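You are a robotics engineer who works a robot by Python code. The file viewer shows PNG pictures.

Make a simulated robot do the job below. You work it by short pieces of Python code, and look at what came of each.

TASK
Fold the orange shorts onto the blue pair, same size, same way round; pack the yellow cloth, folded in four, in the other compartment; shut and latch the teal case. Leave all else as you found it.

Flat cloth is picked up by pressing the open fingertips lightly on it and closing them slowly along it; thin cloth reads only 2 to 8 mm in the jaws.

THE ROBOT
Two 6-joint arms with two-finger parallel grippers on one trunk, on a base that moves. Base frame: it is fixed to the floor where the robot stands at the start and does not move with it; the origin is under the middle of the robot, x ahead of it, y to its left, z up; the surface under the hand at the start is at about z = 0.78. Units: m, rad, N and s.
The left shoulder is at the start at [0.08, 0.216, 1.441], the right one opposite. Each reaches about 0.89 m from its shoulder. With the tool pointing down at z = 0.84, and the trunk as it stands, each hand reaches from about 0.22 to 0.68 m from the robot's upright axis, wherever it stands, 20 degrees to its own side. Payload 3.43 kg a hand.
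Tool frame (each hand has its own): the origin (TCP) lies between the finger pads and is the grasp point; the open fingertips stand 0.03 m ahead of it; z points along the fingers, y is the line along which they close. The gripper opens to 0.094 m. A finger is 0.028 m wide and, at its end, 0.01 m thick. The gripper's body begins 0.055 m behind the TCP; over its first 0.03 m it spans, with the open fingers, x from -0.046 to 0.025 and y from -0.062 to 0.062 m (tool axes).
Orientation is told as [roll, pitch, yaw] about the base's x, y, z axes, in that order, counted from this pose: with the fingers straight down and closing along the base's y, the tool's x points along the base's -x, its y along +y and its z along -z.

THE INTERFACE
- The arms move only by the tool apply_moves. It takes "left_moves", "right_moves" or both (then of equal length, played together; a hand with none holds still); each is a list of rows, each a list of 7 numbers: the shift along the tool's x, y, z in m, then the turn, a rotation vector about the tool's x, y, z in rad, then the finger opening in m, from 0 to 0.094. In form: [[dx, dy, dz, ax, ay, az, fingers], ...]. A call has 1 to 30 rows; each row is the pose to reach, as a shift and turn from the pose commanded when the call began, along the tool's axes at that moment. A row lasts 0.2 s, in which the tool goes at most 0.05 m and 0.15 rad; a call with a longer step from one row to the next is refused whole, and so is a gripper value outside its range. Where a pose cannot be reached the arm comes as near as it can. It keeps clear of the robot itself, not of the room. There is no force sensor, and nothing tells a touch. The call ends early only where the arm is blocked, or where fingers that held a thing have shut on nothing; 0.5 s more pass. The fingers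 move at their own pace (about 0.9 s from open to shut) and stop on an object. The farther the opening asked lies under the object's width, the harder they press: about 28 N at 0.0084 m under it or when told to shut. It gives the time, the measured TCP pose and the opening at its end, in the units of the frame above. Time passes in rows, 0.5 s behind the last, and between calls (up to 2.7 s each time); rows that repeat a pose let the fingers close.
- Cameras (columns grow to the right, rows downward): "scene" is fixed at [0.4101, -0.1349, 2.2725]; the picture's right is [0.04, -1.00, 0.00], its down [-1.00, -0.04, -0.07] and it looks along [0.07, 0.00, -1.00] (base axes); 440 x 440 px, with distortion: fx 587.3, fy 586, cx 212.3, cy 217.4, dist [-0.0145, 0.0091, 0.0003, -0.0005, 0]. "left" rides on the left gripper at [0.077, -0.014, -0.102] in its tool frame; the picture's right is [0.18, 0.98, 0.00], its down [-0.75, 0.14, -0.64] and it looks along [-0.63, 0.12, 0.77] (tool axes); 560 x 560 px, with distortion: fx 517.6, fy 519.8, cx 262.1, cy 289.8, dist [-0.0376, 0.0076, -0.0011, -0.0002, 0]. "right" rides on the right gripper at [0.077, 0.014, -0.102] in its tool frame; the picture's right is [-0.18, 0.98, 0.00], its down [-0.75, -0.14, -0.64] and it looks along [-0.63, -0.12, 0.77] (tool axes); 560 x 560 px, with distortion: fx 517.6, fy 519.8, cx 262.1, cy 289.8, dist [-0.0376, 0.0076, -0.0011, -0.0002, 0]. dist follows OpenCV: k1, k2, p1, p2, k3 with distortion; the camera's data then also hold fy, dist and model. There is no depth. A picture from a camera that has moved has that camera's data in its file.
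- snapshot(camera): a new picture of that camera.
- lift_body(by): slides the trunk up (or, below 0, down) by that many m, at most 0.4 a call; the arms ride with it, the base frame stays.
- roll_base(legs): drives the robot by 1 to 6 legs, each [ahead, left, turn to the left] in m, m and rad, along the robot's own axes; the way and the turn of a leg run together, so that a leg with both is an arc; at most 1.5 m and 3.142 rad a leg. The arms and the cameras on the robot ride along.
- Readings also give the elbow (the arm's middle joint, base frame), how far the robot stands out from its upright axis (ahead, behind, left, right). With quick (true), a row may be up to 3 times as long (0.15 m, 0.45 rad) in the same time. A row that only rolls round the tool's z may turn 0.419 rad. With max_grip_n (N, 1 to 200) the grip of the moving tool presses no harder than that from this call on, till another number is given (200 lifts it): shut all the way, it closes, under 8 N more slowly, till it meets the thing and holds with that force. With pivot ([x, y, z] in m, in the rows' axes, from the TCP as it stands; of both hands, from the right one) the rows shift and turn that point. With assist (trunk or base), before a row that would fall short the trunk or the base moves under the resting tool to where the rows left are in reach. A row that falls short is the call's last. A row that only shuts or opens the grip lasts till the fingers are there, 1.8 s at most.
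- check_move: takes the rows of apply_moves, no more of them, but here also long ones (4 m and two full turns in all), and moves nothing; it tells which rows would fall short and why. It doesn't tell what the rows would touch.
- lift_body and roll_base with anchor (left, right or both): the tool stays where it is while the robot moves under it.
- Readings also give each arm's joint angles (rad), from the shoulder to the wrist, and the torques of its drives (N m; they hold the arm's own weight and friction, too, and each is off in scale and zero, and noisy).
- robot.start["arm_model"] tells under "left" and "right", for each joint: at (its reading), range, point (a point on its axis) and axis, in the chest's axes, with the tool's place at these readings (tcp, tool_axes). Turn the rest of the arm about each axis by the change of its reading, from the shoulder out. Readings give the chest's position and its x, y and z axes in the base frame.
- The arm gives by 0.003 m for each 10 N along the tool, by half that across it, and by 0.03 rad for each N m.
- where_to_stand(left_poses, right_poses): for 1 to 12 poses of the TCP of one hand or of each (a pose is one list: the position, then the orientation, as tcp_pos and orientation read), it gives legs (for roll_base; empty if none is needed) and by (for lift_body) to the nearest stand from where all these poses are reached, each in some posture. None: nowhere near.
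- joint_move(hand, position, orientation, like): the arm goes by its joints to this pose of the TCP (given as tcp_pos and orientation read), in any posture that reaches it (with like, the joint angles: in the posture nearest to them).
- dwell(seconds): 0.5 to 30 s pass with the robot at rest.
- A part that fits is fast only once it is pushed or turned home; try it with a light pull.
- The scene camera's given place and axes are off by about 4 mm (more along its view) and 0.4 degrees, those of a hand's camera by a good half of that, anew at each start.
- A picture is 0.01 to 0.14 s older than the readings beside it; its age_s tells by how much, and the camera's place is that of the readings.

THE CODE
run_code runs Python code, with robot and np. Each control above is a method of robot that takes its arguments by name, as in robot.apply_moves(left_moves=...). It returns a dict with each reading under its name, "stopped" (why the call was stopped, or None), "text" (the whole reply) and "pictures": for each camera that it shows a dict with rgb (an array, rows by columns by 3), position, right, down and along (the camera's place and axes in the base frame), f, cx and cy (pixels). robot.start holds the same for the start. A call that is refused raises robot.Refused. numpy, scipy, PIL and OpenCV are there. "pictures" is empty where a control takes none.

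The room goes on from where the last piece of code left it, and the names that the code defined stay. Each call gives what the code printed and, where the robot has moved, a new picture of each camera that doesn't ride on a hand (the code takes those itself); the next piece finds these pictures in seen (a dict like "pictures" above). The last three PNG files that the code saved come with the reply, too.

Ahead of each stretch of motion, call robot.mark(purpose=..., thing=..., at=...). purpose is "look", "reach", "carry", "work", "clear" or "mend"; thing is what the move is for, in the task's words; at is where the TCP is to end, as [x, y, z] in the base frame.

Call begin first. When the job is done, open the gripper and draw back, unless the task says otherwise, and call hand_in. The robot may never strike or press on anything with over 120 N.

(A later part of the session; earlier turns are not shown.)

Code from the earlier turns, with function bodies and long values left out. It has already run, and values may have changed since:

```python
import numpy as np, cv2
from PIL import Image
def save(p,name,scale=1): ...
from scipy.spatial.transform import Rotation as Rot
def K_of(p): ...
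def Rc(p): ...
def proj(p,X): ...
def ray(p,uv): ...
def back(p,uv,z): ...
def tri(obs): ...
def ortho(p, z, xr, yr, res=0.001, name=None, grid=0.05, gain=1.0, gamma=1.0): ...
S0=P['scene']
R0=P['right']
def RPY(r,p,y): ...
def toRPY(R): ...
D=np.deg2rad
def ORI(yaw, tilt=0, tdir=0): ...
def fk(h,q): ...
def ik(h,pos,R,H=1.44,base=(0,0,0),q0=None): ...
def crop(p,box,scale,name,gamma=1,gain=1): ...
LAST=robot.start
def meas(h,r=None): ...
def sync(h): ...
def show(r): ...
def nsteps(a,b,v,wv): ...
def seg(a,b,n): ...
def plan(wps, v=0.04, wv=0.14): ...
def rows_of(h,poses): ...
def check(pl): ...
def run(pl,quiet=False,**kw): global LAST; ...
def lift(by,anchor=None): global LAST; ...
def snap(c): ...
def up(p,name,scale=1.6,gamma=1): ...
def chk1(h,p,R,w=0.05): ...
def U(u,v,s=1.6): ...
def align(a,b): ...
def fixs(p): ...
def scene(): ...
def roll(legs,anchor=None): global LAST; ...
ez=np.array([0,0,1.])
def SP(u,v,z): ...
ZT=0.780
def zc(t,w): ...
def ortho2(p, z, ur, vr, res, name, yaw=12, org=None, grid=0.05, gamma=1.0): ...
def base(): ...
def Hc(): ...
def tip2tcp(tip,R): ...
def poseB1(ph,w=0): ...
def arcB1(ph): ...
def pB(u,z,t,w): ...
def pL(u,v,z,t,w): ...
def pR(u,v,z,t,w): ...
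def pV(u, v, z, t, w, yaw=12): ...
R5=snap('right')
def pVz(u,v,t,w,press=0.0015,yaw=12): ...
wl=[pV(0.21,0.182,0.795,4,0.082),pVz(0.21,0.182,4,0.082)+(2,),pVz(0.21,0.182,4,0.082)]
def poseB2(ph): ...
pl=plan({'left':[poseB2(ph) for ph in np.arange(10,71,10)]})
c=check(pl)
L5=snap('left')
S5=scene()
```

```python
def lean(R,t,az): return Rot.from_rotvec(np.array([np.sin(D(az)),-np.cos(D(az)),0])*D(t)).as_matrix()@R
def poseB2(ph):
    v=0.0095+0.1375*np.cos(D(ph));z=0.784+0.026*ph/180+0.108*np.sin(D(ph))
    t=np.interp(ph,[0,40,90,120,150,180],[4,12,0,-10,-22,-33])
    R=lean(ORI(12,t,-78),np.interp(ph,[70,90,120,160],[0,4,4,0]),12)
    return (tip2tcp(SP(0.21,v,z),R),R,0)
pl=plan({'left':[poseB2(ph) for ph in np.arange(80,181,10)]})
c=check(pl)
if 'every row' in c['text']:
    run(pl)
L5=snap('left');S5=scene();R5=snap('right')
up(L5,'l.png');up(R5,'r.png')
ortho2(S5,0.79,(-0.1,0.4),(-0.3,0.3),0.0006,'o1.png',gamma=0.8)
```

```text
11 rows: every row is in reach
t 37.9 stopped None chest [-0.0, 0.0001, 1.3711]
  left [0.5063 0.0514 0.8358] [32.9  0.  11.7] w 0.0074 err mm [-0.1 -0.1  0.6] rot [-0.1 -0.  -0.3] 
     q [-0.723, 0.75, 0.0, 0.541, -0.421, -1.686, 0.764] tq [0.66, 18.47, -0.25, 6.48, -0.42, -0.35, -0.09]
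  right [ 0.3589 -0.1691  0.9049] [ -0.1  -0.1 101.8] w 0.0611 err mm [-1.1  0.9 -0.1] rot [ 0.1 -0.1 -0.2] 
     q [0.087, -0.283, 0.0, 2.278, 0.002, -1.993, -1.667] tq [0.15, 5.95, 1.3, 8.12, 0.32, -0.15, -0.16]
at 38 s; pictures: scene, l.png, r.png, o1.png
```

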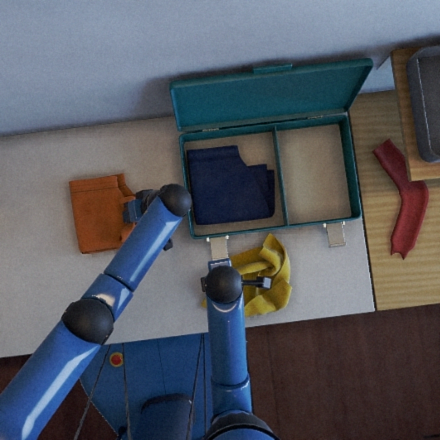

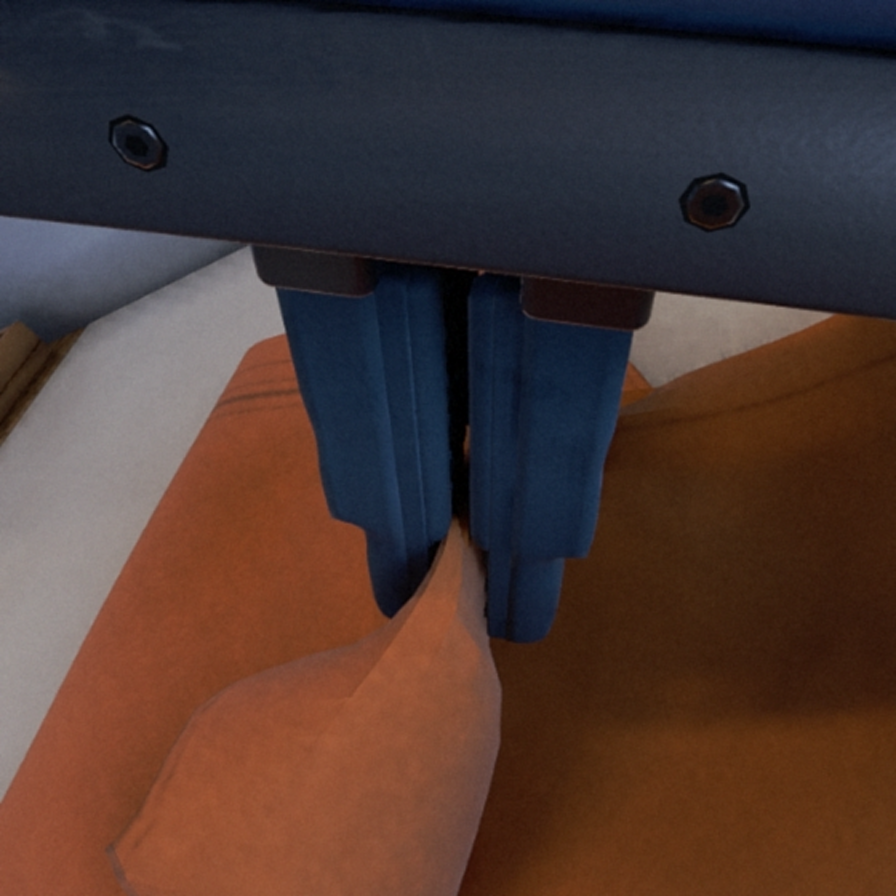

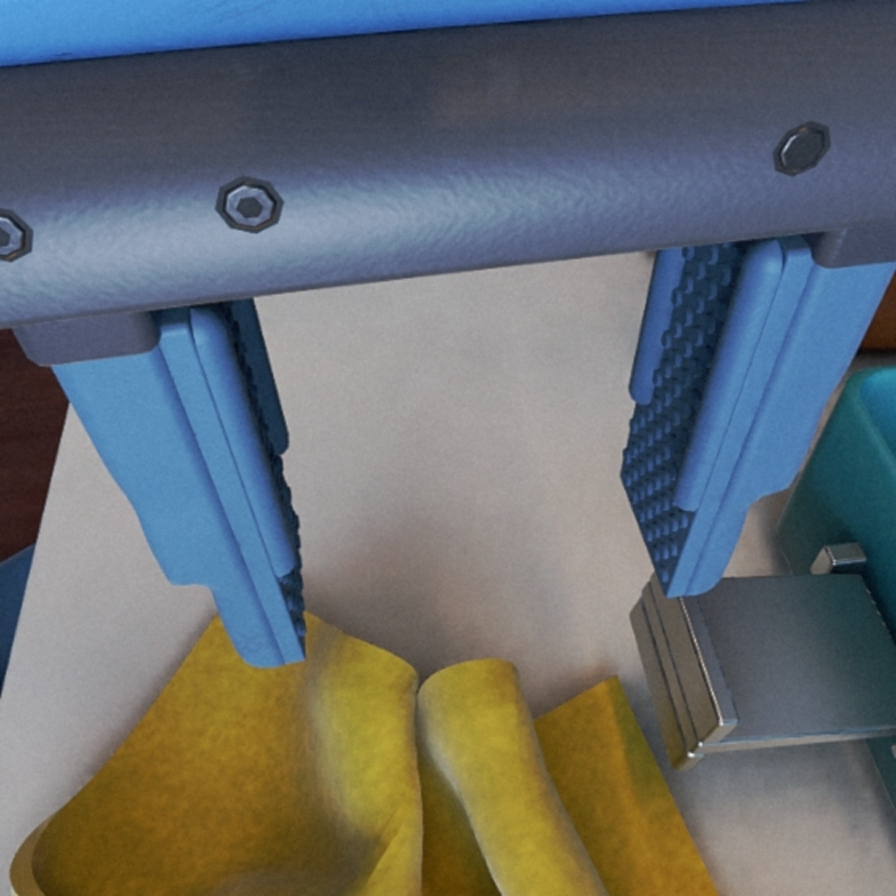

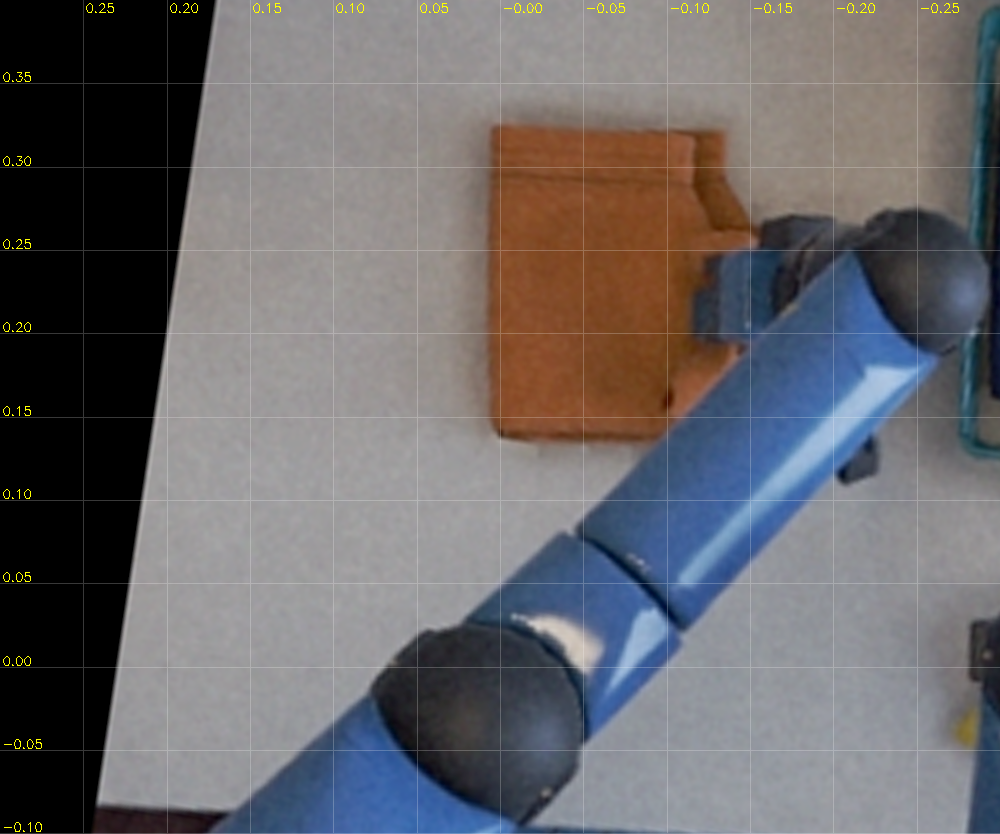

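```python
pl=plan({'left':[pV(0.21,-0.136,0.811,-30,0),pV(0.21,-0.143,0.812,-28,0),pV(0.21,-0.143,0.814,-27,0.025),pV(0.21,-0.145,0.817,-24,0.045),pV(0.21,-0.147,0.819,-20,0.065),pV(0.21,-0.147,0.819,-20,0.065)]})
c=check(pl)
if 'every row' in c['text']:
    robot.mark(purpose='work',thing='orange shorts',at=list(pl['left'][-1][0]))
    run(pl)
L5=snap('left');S5=scene()
up(L5,'l.png')
ortho2(S5,0.795,(-0.1,0.4),(-0.3,0.3),0.0006,'o1.png',gamma=0.8)
```

```text
6 rows: every row is in reach
t 39.3 stopped None chest [-0.0, 0.0004, 1.3711]
  left [0.5092 0.0391 0.848 ] [19.8  0.  11.9] w 0.0646 err mm [0.1 0.3 0.8] rot [-0.2 -0.  -0.1] 
     q [-0.682, 0.6, 0.0, 0.923, -0.269, -1.744, 0.674] tq [-0.32, 17.95, -0.26, 6.64, -0.37, -0.06, -0.03]
  right [ 0.3593 -0.1692  0.9055] [ -0.1  -0.1 101.8] w 0.0611 err mm [-0.7  0.8  0.5] rot [ 0.1 -0.1 -0.2] 
     q [0.089, -0.281, 0.0, 2.278, 0.002, -1.995, -1.667] tq [-0.43, 5.33, 1.15, 7.95, 0.28, -0.13, -0.16]
at 39 s; pictures: scene, l.png, o1.png
```

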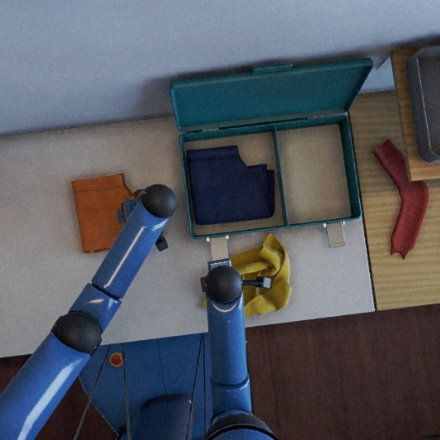

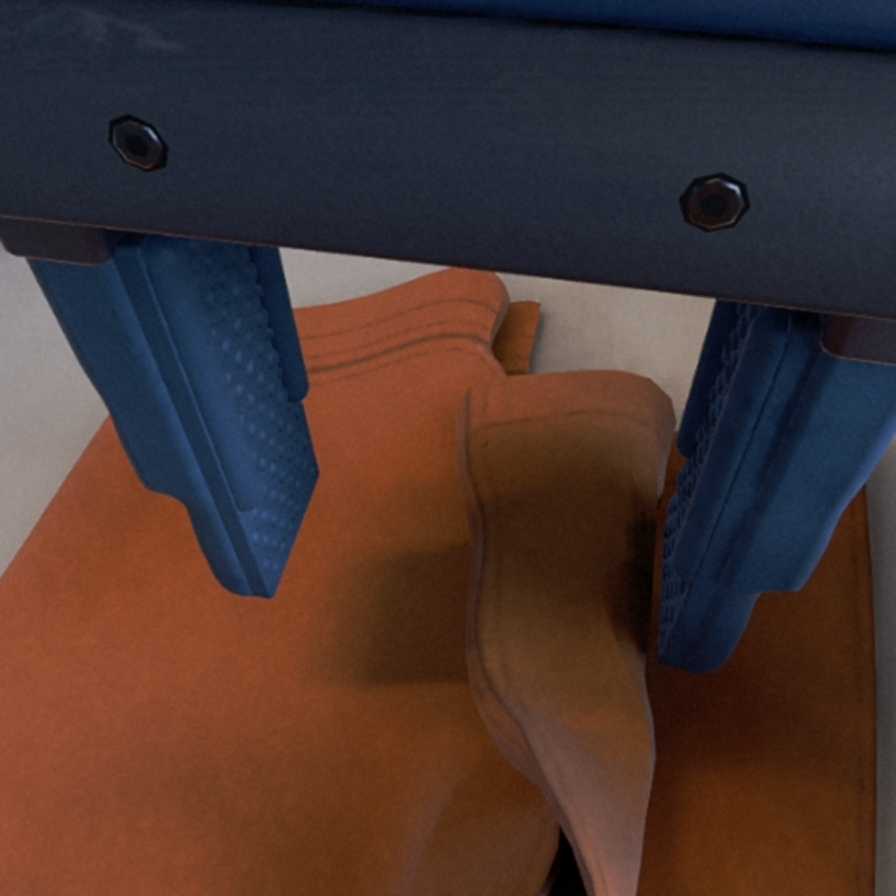

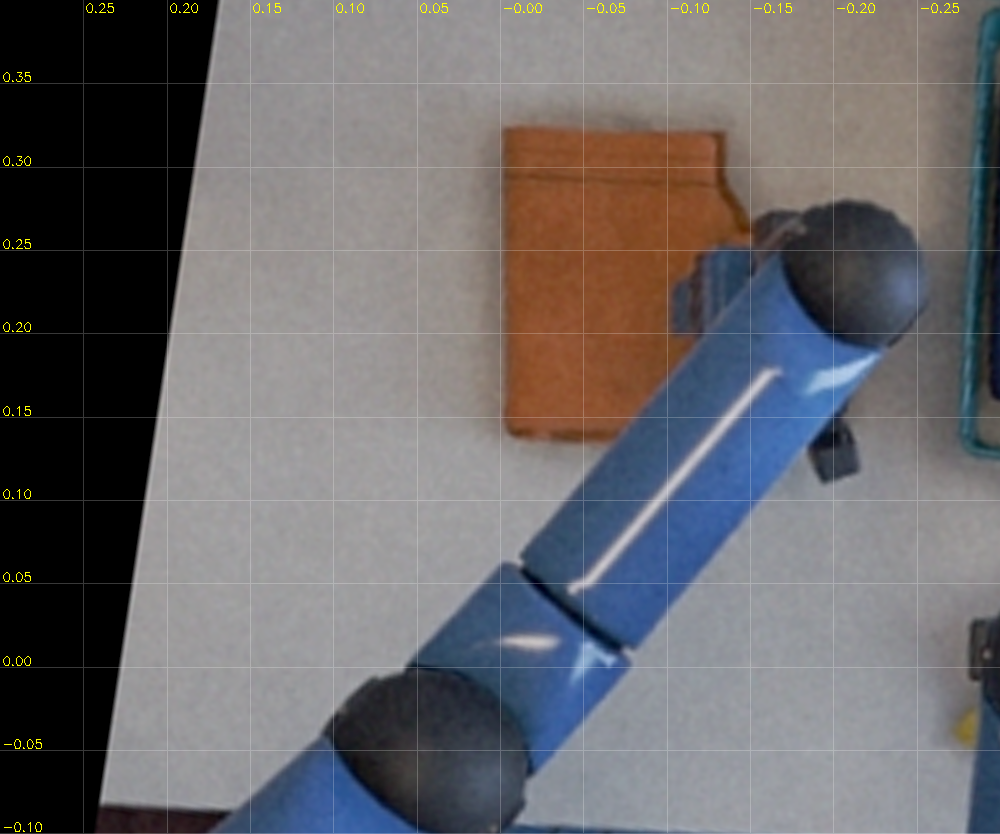

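```python
pl=plan({'left':[pV(0.21,-0.162,0.815,-10,0.065),pV(0.21,-0.18,0.812,0,0.065),pV(0.21,-0.197,0.810,3,0.06),pV(0.21,-0.212,0.808,3,0.035),pV(0.21,-0.214,0.81,3,0.03),pV(0.21,-0.205,0.86,0,0.04)]},v=0.02)
c=check(pl)
if 'every row' in c['text']:
    robot.mark(purpose='work',thing='orange shorts',at=list(pl['left'][-1][0]))
    run(pl)
L5=snap('left');S5=scene()
up(L5,'l.png')
ortho2(S5,0.795,(-0.1,0.4),(-0.3,0.3),0.0006,'o1.png',gamma=0.8)
```

```text
10 rows: every row is in reach
t 41.8 stopped None chest [0.0002, -0.0002, 1.3711]
  left [ 0.519  -0.0074  0.8904] [-0.3 -0.2 11.8] w 0.0406 err mm [-0.   0.5  0.4] rot [-0.2 -0.3 -0.2] 
     q [-0.648, 0.534, 0.0, 1.208, 0.003, -1.737, 0.658] tq [0.5, 17.13, -0.24, 7.09, -0.02, 0.15, -0.07]
  right [ 0.3594 -0.1696  0.9053] [ -0.1  -0.1 101.8] w 0.0611 err mm [-0.6  0.4  0.3] rot [ 0.1 -0.1 -0.2] 
     q [0.089, -0.281, 0.0, 2.278, 0.002, -1.995, -1.667] tq [-0.18, 5.47, 1.41, 8.35, 0.29, -0.18, -0.23]
at 42 s; pictures: scene, l.png, o1.png
```

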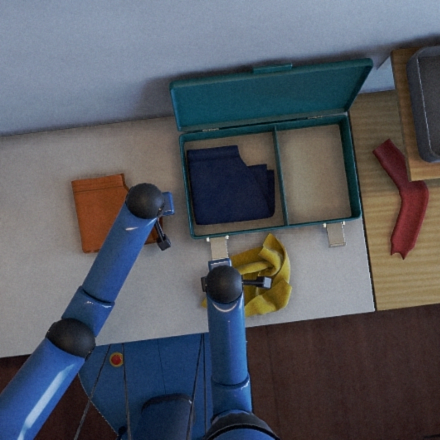

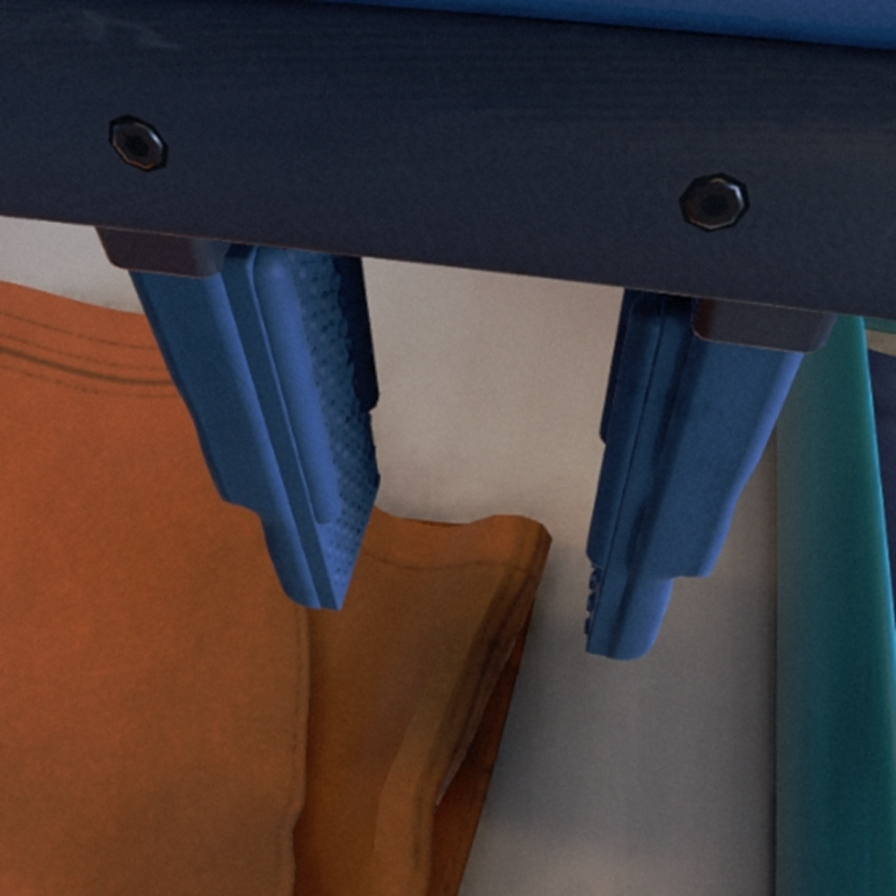

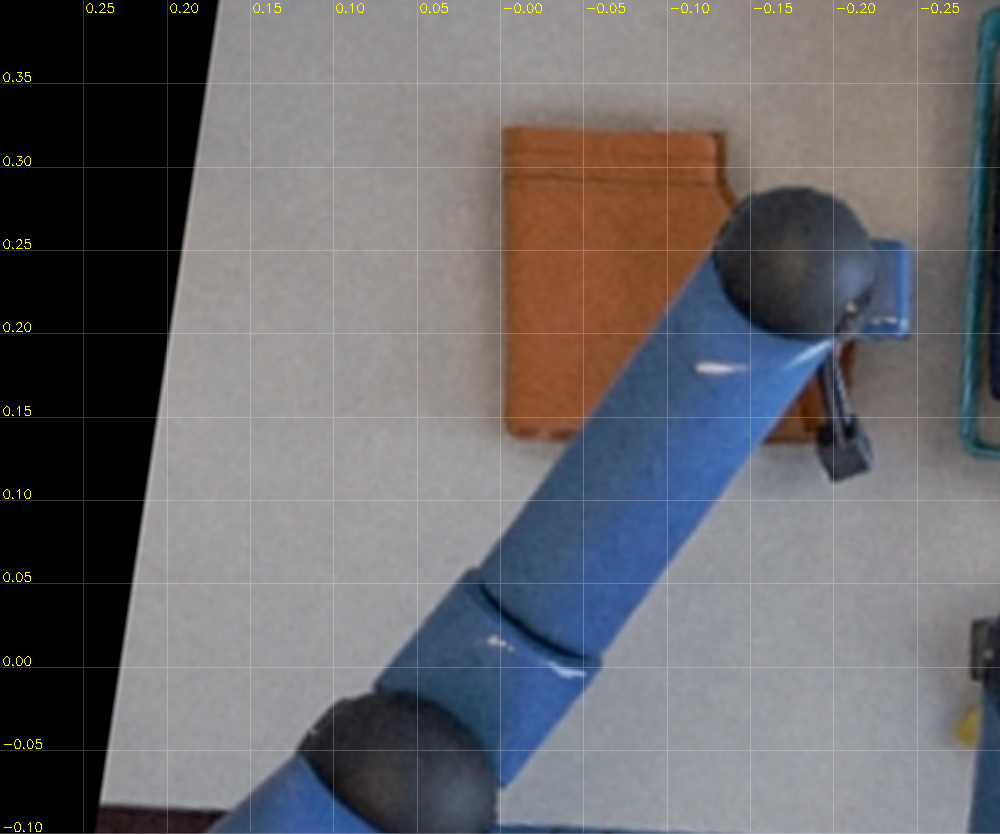

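```python
S0f=fixs(S0)
def ortc(p,z,ur,vr,res,name=None,gamma=0.7,grid=0.05): return ortho2(p,z,ur,vr,res,name,yaw=8.7,org=(0,0),gamma=gamma,grid=grid)
ims=[]
for z in(0.85,0.865):
    row=[ortc(p,z,(0.36,0.74),(-0.27,-0.12),0.0005) for p in(S5,R0,L5,R5)]
    Image.fromarray(np.hstack(row)).save('z%d.png'%int(z*1000))
row=[ortc(p,0.80,(0.42,0.72),(-0.36,-0.14),0.0004,gamma=0.5) for p in(S5,R0)]
Image.fromarray(np.hstack(row)).save('zb.png')
```

```text
at 42 s; pictures: z850.png, z865.png, zb.png
```

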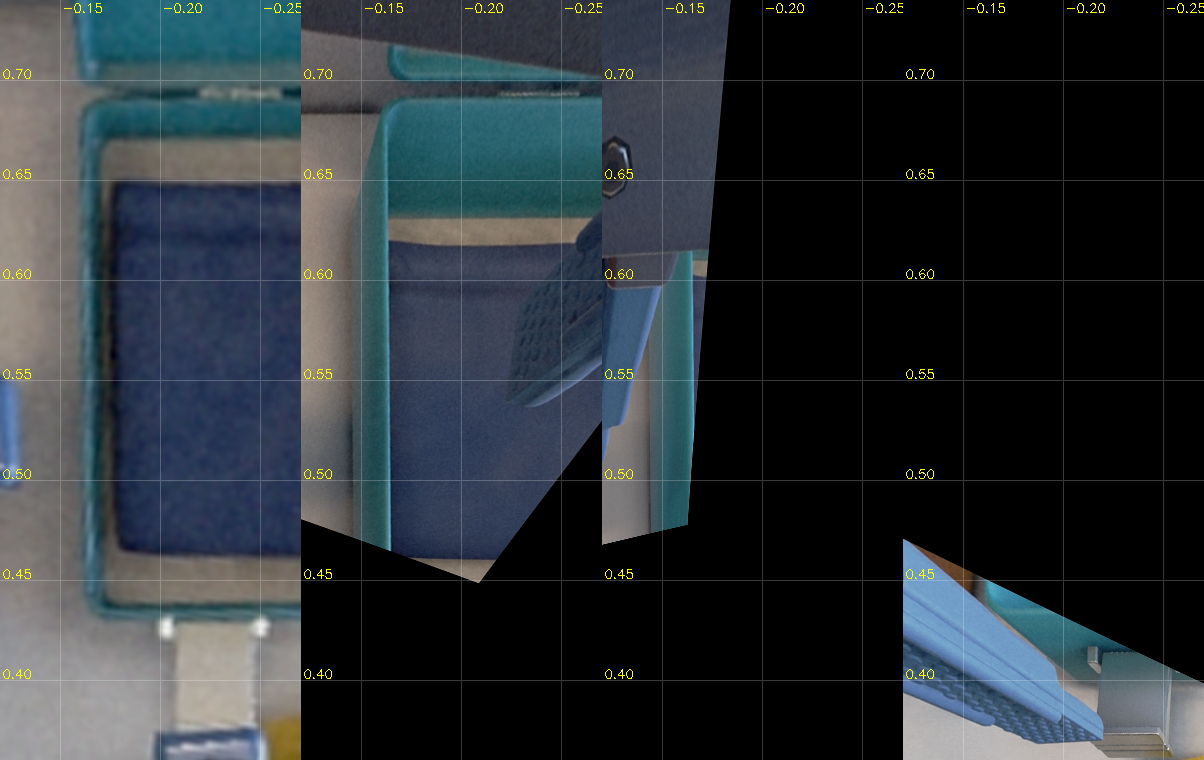

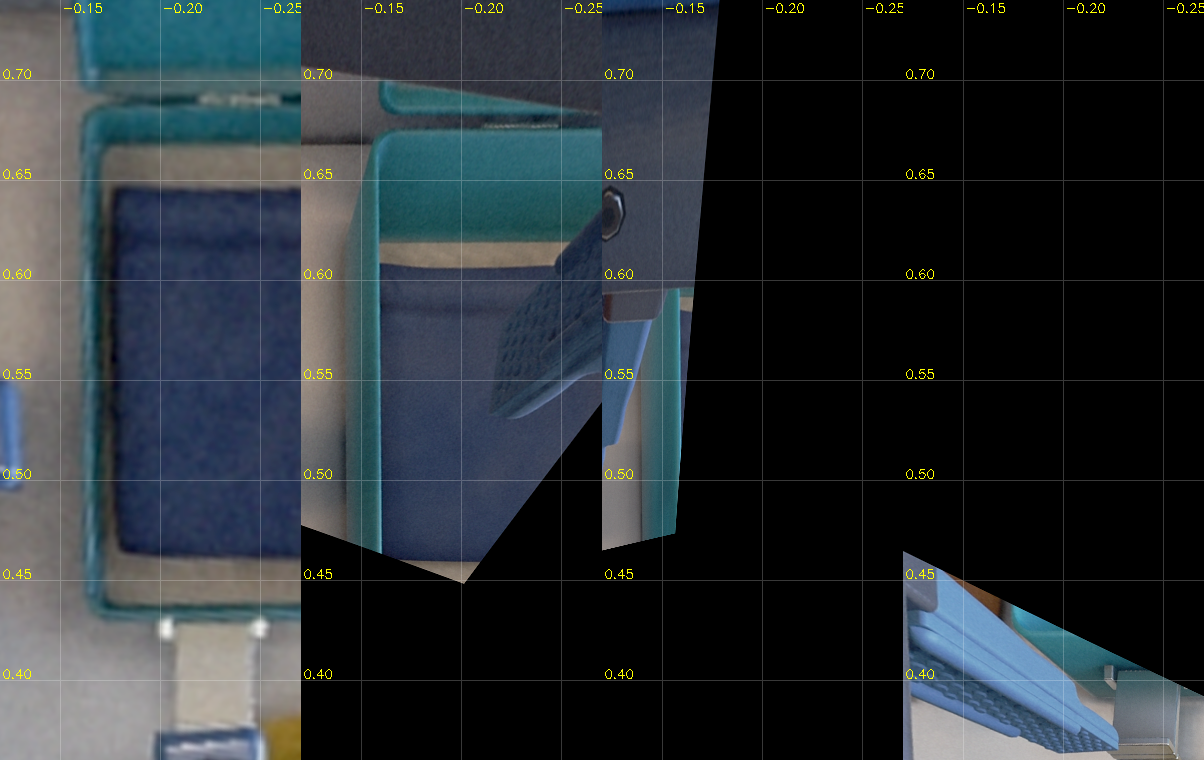

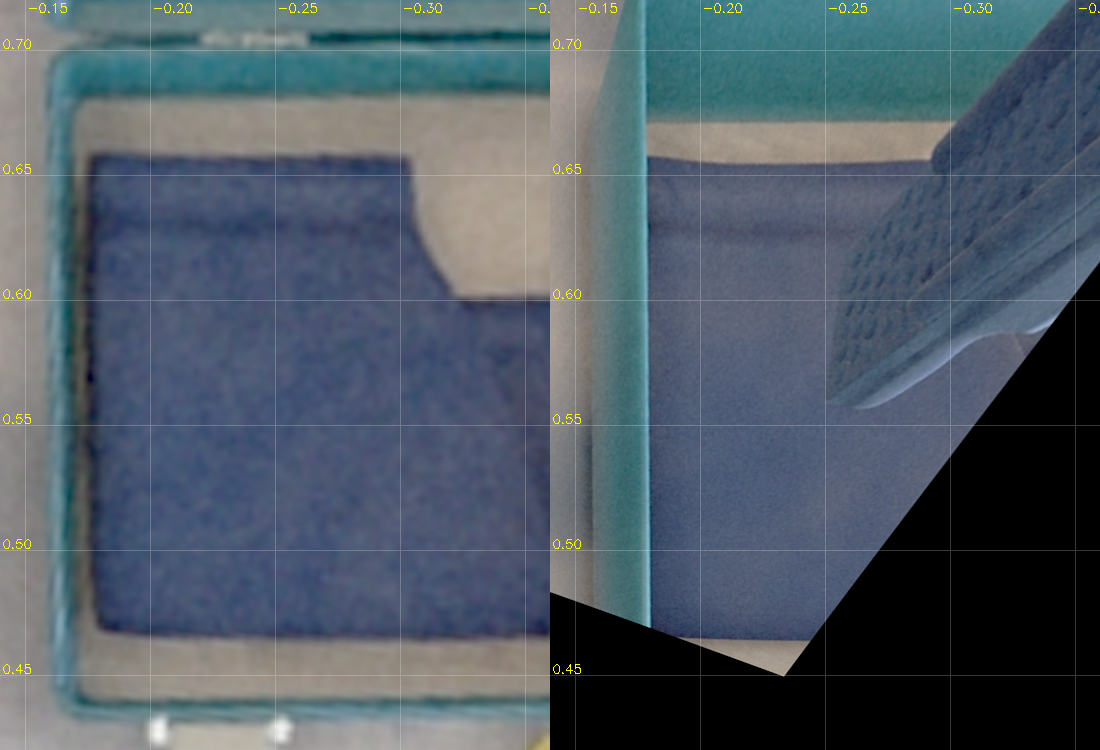

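```python
pl=plan({'left':[((0.47,0.19,0.90),ORI(-20),0.05),((0.42,0.33,0.89),ORI(-55),0.06)],
         'right':[((0.365,-0.08,0.90),ORI(102),0.056),pR(0.150,-0.10,0.835,10,0.056)]})
c=check(pl)
if 'every row' in c['text']:
    robot.mark(purpose='reach',thing='orange shorts',at=list(pl['right'][-1][0]))
    run(pl)
L6=snap('left');R6=snap('right');S6=scene()
up(L6,'l.png');up(R6,'r.png')
Image.fromarray(np.hstack([ortho2(p,0.795,(0.08,0.36),(-0.26,0.04),0.0005,None,gamma=0.8) for p in(S6,R6)])).save('o1.png')
```

```text
11 rows: every row is in reach
t 44.5 stopped None chest [0.0001, -0.0002, 1.3711]
  left [0.4195 0.3307 0.8899] [  0.   -0.3 -54.9] w 0.0595 err mm [-0.5  0.7 -0.1] rot [-0.2 -0.2  0.1] 
     q [0.07, 0.138, 0.0, 1.794, 0.005, -1.93, -1.223] tq [-0.08, 10.97, -0.3, 7.04, -0.05, 0.25, -0.1]
  right [0.4331 0.0817 0.8647] [ -9.9   0.2 102. ] w 0.0551 err mm [-0.3  0.4  0.2] rot [-0.2  0.1 -0. ] 
     q [-0.576, 0.099, 0.0, 1.752, -0.096, -1.707, -1.026] tq [0.51, 14.81, 1.12, 8.9, 0.3, 0.21, -0.27]
at 44 s; pictures: scene, l.png, r.png, o1.png
```

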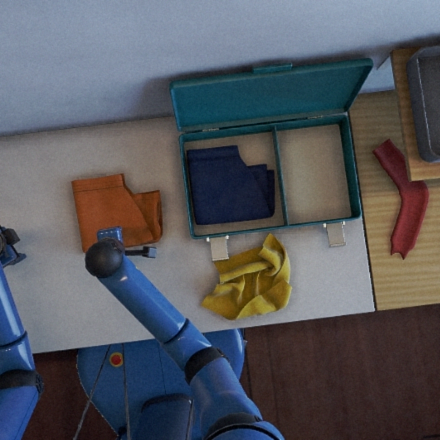

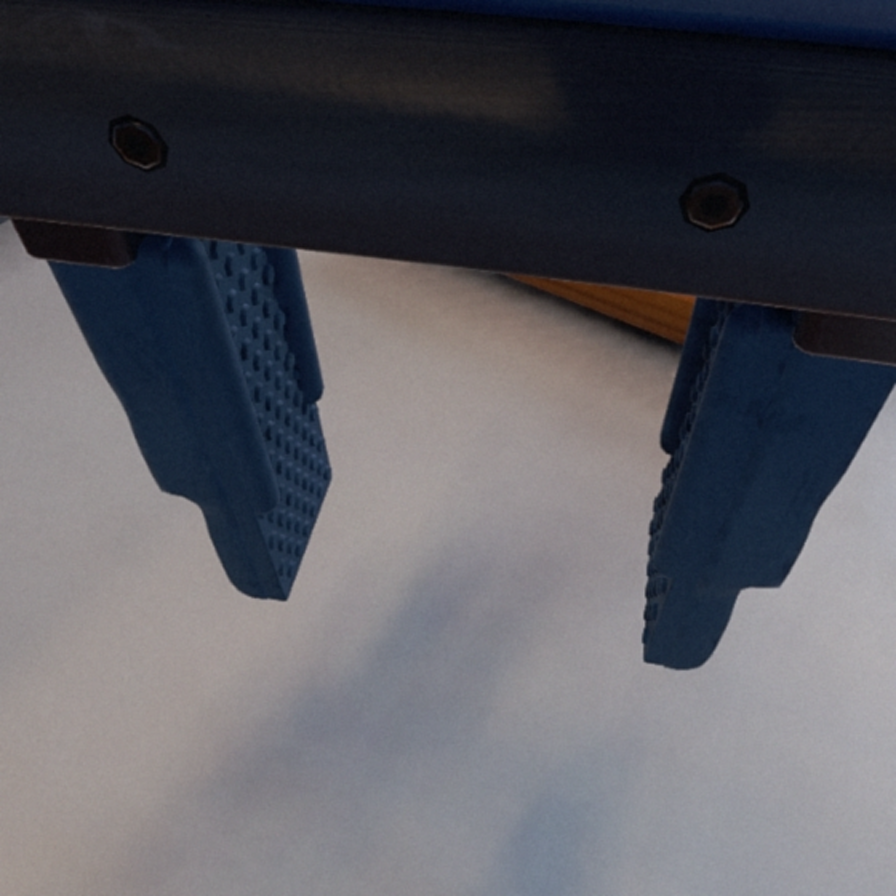

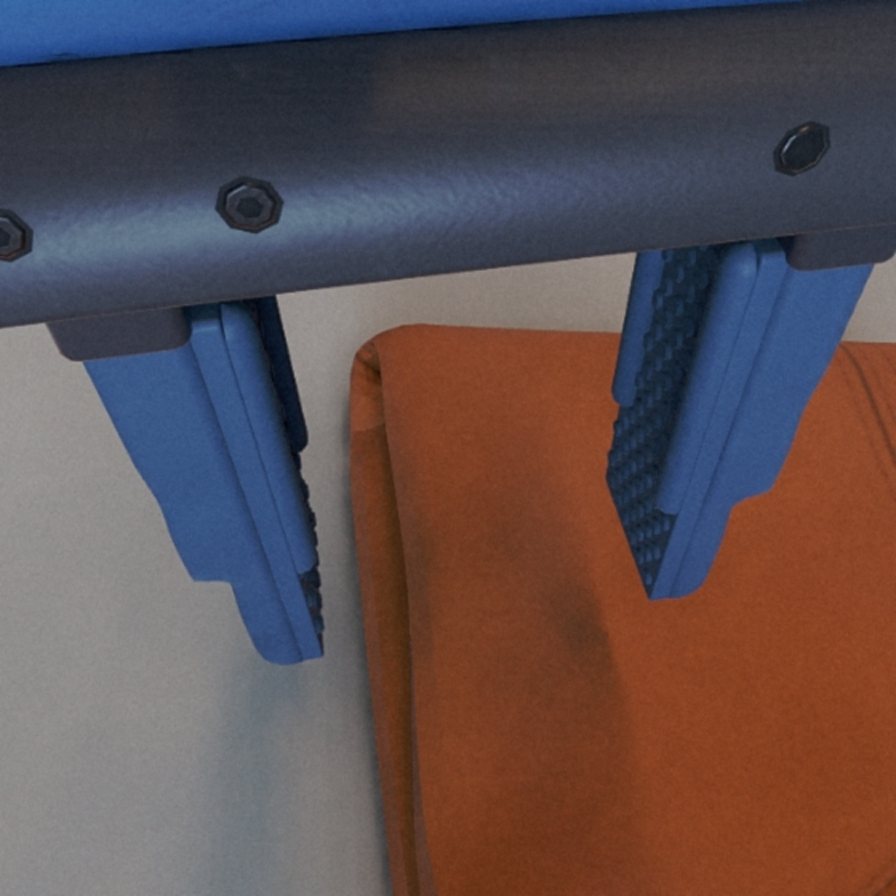

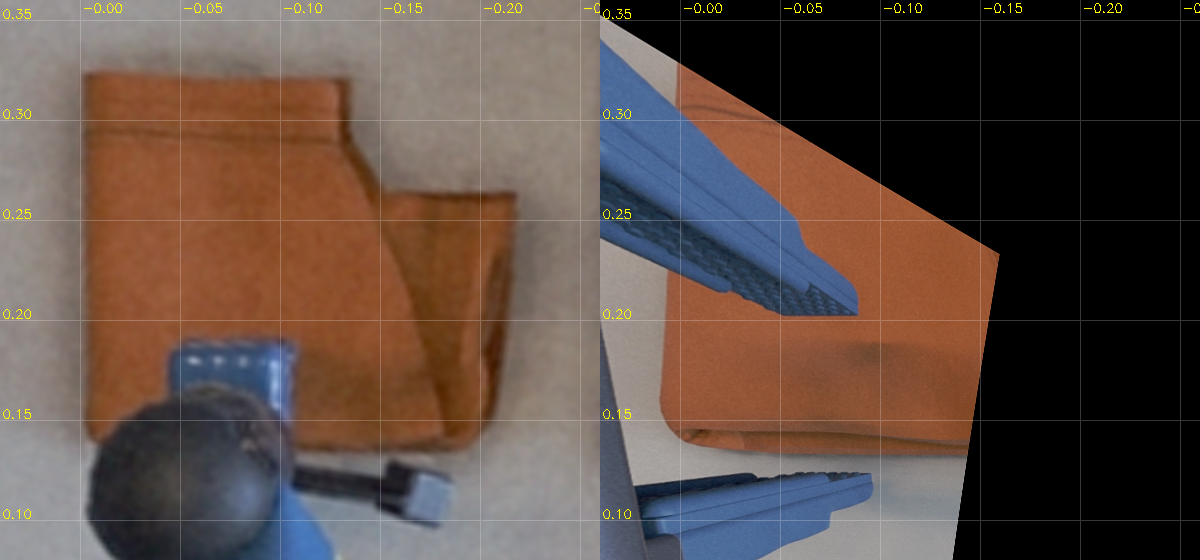

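```python
def pRz(u,v,t,w,press=0.001):
    R=ORI(102,t,12);p=tip2tcp(SP(u,v,ZT),R);p[2]=zc(t,w)-press
    return (p,R,w)
wr=[pR(0.155,-0.10,0.80,10,0.056),pRz(0.155,-0.10,10,0.056)+(2,)]
for w in np.r_[np.linspace(0.05,0.014,7),0.006,0,0]:
    we=max(w,0.016);t=min(20,np.rad2deg(np.arcsin(0.010/(we+0.005))))
    p,R,_=pRz(0.182-we/2*np.cos(D(t)),-0.10,t,we,press=0.001 if w>0.02 else 0.0)
    wr.append((p,R,w))
pl=plan({'right':wr},v=0.025)
c=check(pl)
if 'every row' in c['text']:
    robot.mark(purpose='reach',thing='orange shorts',at=list(pl['right'][-1][0]))
    run(pl)
R6=snap('right');S6=scene()
up(R6,'r.png')
ortho2(S6,0.795,(0.08,0.36),(-0.26,0.04),0.0004,'o1.png',gamma=0.8)
```

```text
14 rows: every row is in reach
t 47.9 stopped None chest [-0.0009, -0.0003, 1.3711]
  left [0.4191 0.3303 0.8902] [  0.2  -0.1 -55. ] w 0.0595 err mm [-0.9  0.3  0.2] rot [ 0.  -0.2 -0. ] 
     q [0.066, 0.138, 0.0, 1.794, 0.0, -1.929, -1.222] tq [0.23, 10.52, -0.31, 7.16, -0.01, 0.14, -0.03]
  right [0.4519 0.0861 0.8151] [-20.2   0.  101.8] w 0.0137 err mm [-0.5  0.8  3.1] rot [ 0.  -0.2 -0.2] 
     q [-0.599, 0.051, 0.0, 1.625, -0.195, -1.382, -0.974] tq [-0.27, 11.03, 1.34, 5.35, 0.39, -0.07, -0.22]
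at 48 s; pictures: scene, r.png, o1.png
```

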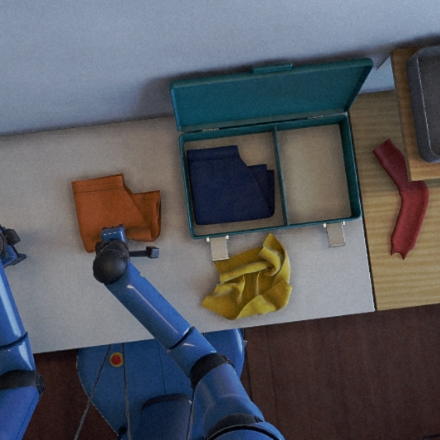

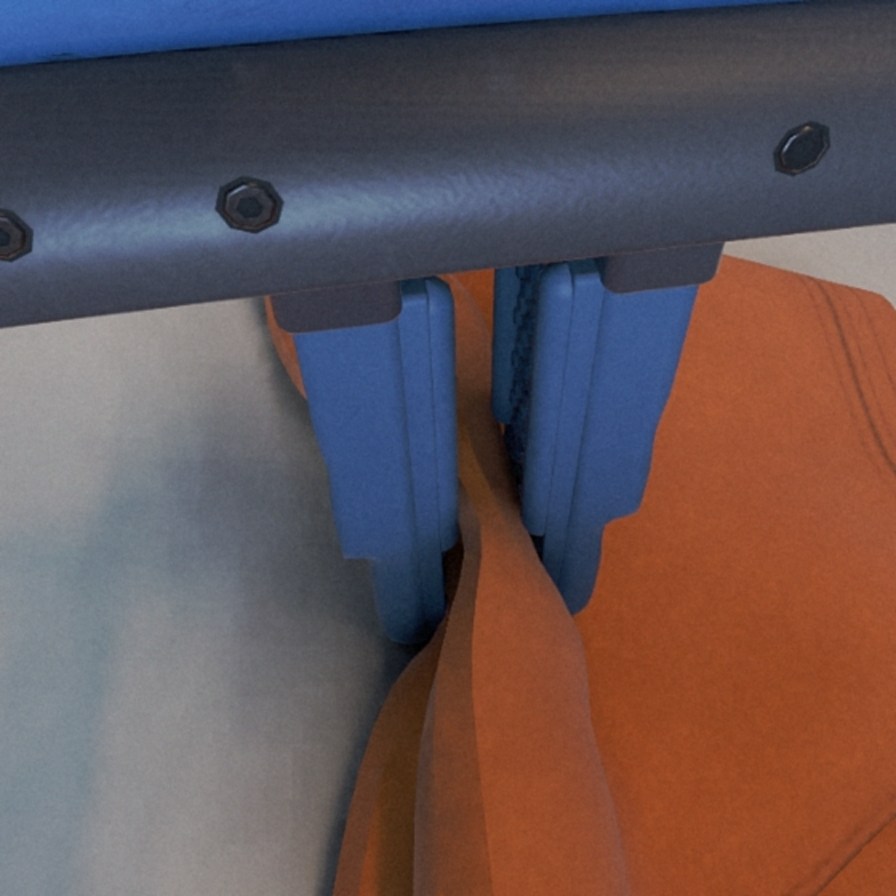

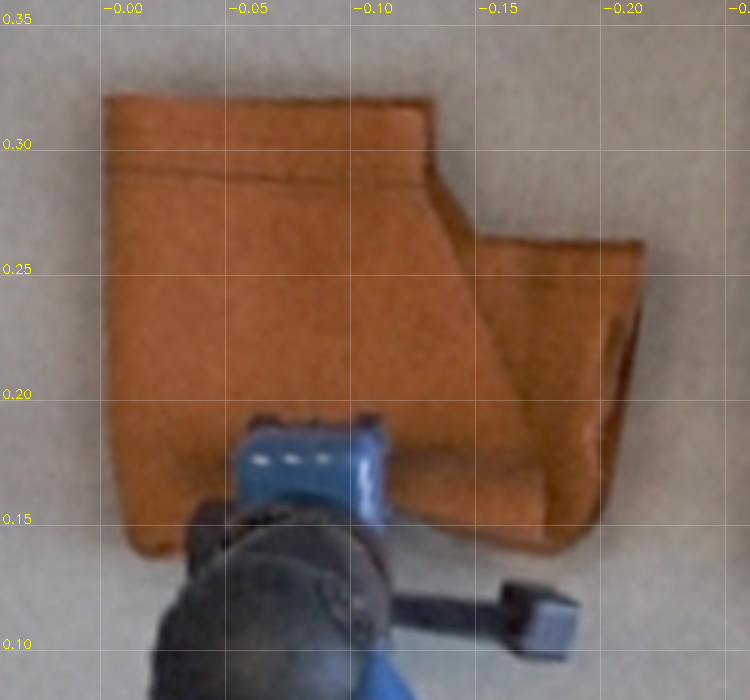

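```python
wr=[pR(0.177,-0.10,0.80,20,0),pR(0.185,-0.10,0.83,22,0),pR(0.21,-0.10,0.88,27,0),pR(0.245,-0.10,0.93,32,0),pR(0.255,-0.11,0.98,35,0),pR(0.255,-0.13,1.02,35,0)]
pl=plan({'right':wr},v=0.022)
c=check(pl)
if 'every row' in c['text']:
    robot.mark(purpose='carry',thing='orange shorts',at=[0.535,-0.195,0.835])
    run(pl)
R6=snap('right');S6=scene();L6=snap('left')
up(R6,'r.png');up(L6,'l.png')
crop(S6,(0,100,280,300),4.5,'o1.png',0.8)
```

```text
15 rows: every row is in reach
t 51.3 stopped None chest [0.0005, -0.0, 1.3711]
  left [0.4199 0.3305 0.8898] [  0.1  -0.1 -55. ] w 0.0595 err mm [-0.1  0.5 -0.2] rot [-0.  -0.2 -0. ] 
     q [0.066, 0.138, 0.0, 1.794, 0.0, -1.93, -1.222] tq [0.21, 10.54, -0.3, 7.27, -0.02, 0.13, -0.04]
  right [0.531  0.0717 1.0444] [-35.   -0.1 102.1] w 0.0094 err mm [ 0.4  0.4 -0.2] rot [0.1 0.  0.1] 
     q [-0.49, 0.237, 0.0, 2.066, -0.271, -1.74, -1.216] tq [-0.49, 18.89, 1.15, 7.77, -0.08, 0.91, -0.2]
at 51 s; pictures: scene, r.png, l.png, o1.png
```

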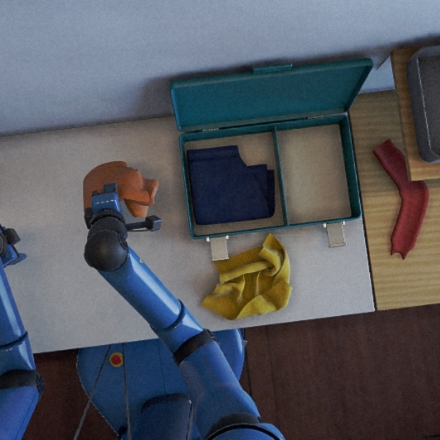

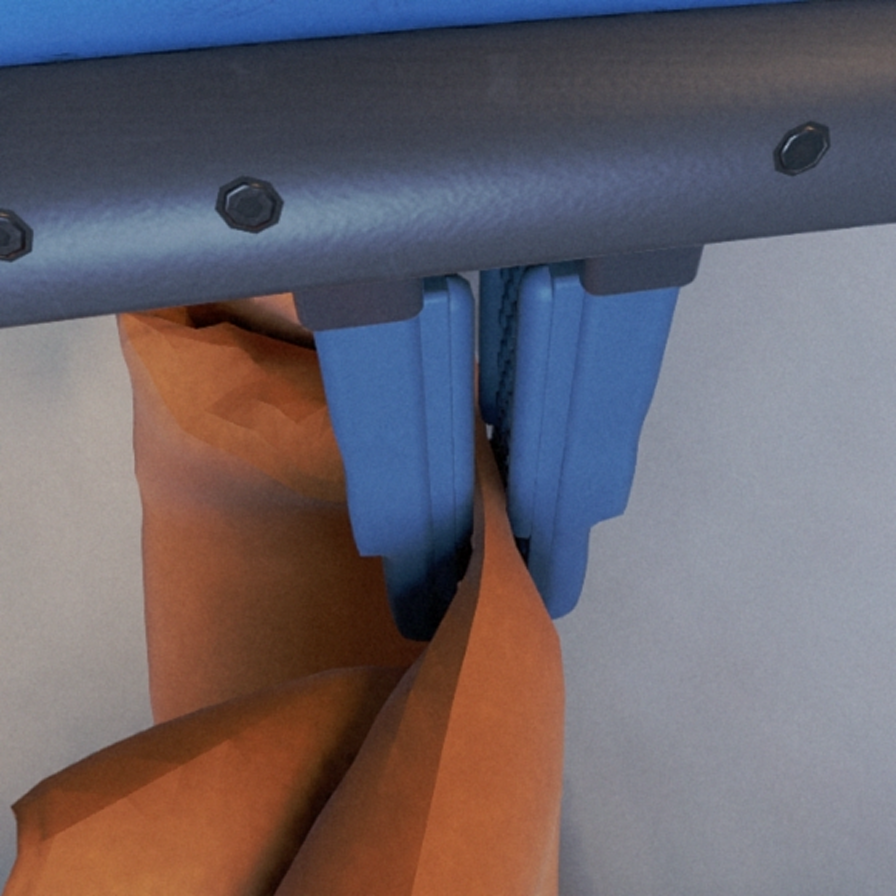

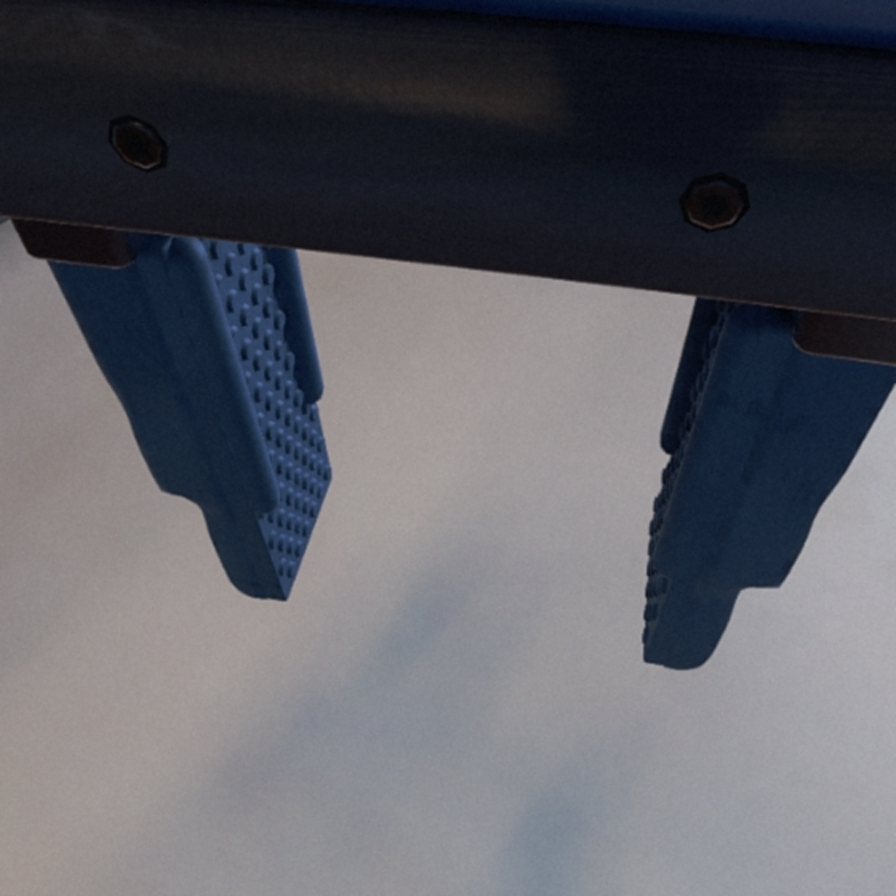

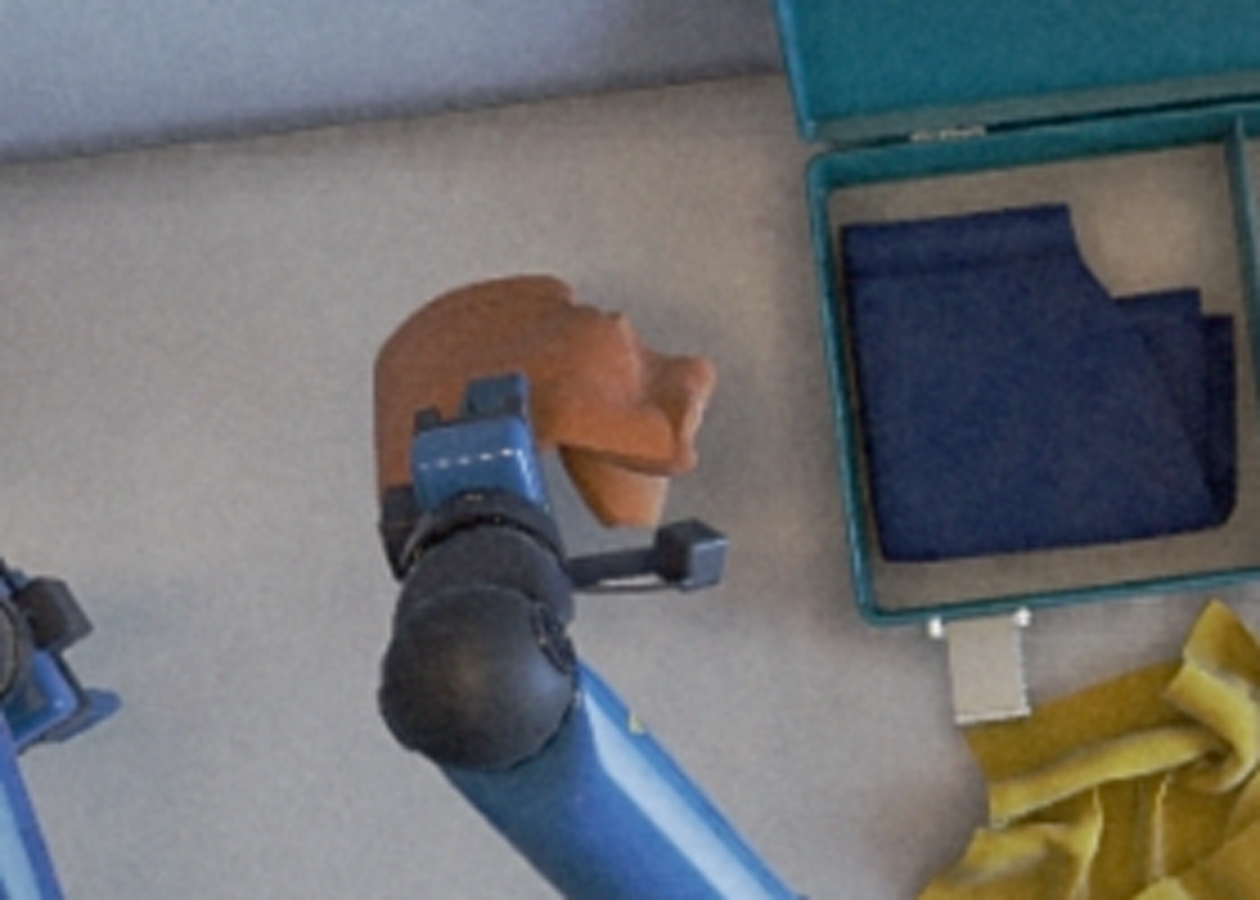

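```python
tc=D(8.7);cu=np.array([np.cos(tc),np.sin(tc),0]);cv_=np.array([-np.sin(tc),np.cos(tc),0])
def CP(u,v,z): return u*cu+v*cv_+z*ez
def pC(u,v,z,t,w,yaw=98.7): R=ORI(yaw,t,8.7);return (tip2tcp(CP(u,v,z),R),R,w)
robot.mark(purpose='carry',thing='orange shorts',at=list(pC(0.508,-0.273,0.806,20,0)[0]))
lift(0.05)
wr=[pC(0.60,-0.13,1.07,27,0),pC(0.63,-0.24,1.06,17,0),pC(0.64,-0.273,1.04,10,0),pC(0.645,-0.273,1.0,4,0)]
pl=plan({'right':wr},v=0.025)
c=check(pl)
if 'every row' in c['text']:
    run(pl)
R6=snap('right');S6=scene()
up(R6,'r.png')
crop(S6,(140,70,340,270),5,'o1.png',0.8)
```

```text
t 52.6 stopped None chest [0.0007, 0.0001, 1.4199]
  left [0.4202 0.3308 0.9389] [  0.1  -0.1 -55. ] w 0.0595 err mm [ 0.2  0.8 -1.1] rot [-0.  -0.2 -0. ] 
     q [0.066, 0.14, 0.0, 1.794, 0.0, -1.93, -1.223] tq [0.1, 11.01, -0.26, 7.47, -0.04, 0.06, -0.03]
  right [0.5312 0.0714 1.0937] [-35.    0.  102.1] w 0.0094 err mm [ 0.6  0.1 -0.9] rot [ 0.  -0.   0.1] 
     q [-0.49, 0.237, 0.0, 2.068, -0.271, -1.742, -1.216] tq [-0.27, 19.03, 1.17, 8.74, -0.03, 0.88, -0.3]
15 rows: every row is in reach
t 56.1 stopped None chest [0.001, 0.0, 1.4199]
  left [0.4203 0.3302 0.9399] [  0.1  -0.1 -55. ] w 0.0595 err mm [ 0.3  0.2 -0.1] rot [-0.  -0.2 -0. ] 
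     q [0.066, 0.14, 0.0, 1.798, 0.0, -1.934, -1.222] tq [0.2, 10.8, -0.21, 6.97, -0.01, 0.13, -0.04]
  right [ 0.677  -0.172   1.0293] [-4.2  0.1 98.6] w 0.0092 err mm [ 0.2  0.6 -0.6] rot [-0.1 -0.2 -0.1] 
     q [0.157, 0.6, 0.0, 1.381, 0.007, -1.908, -1.679] tq [-0.22, 27.22, 0.97, 8.62, 0.22, -0.25, -0.18]
at 56 s; pictures: scene, r.png, o1.png
```

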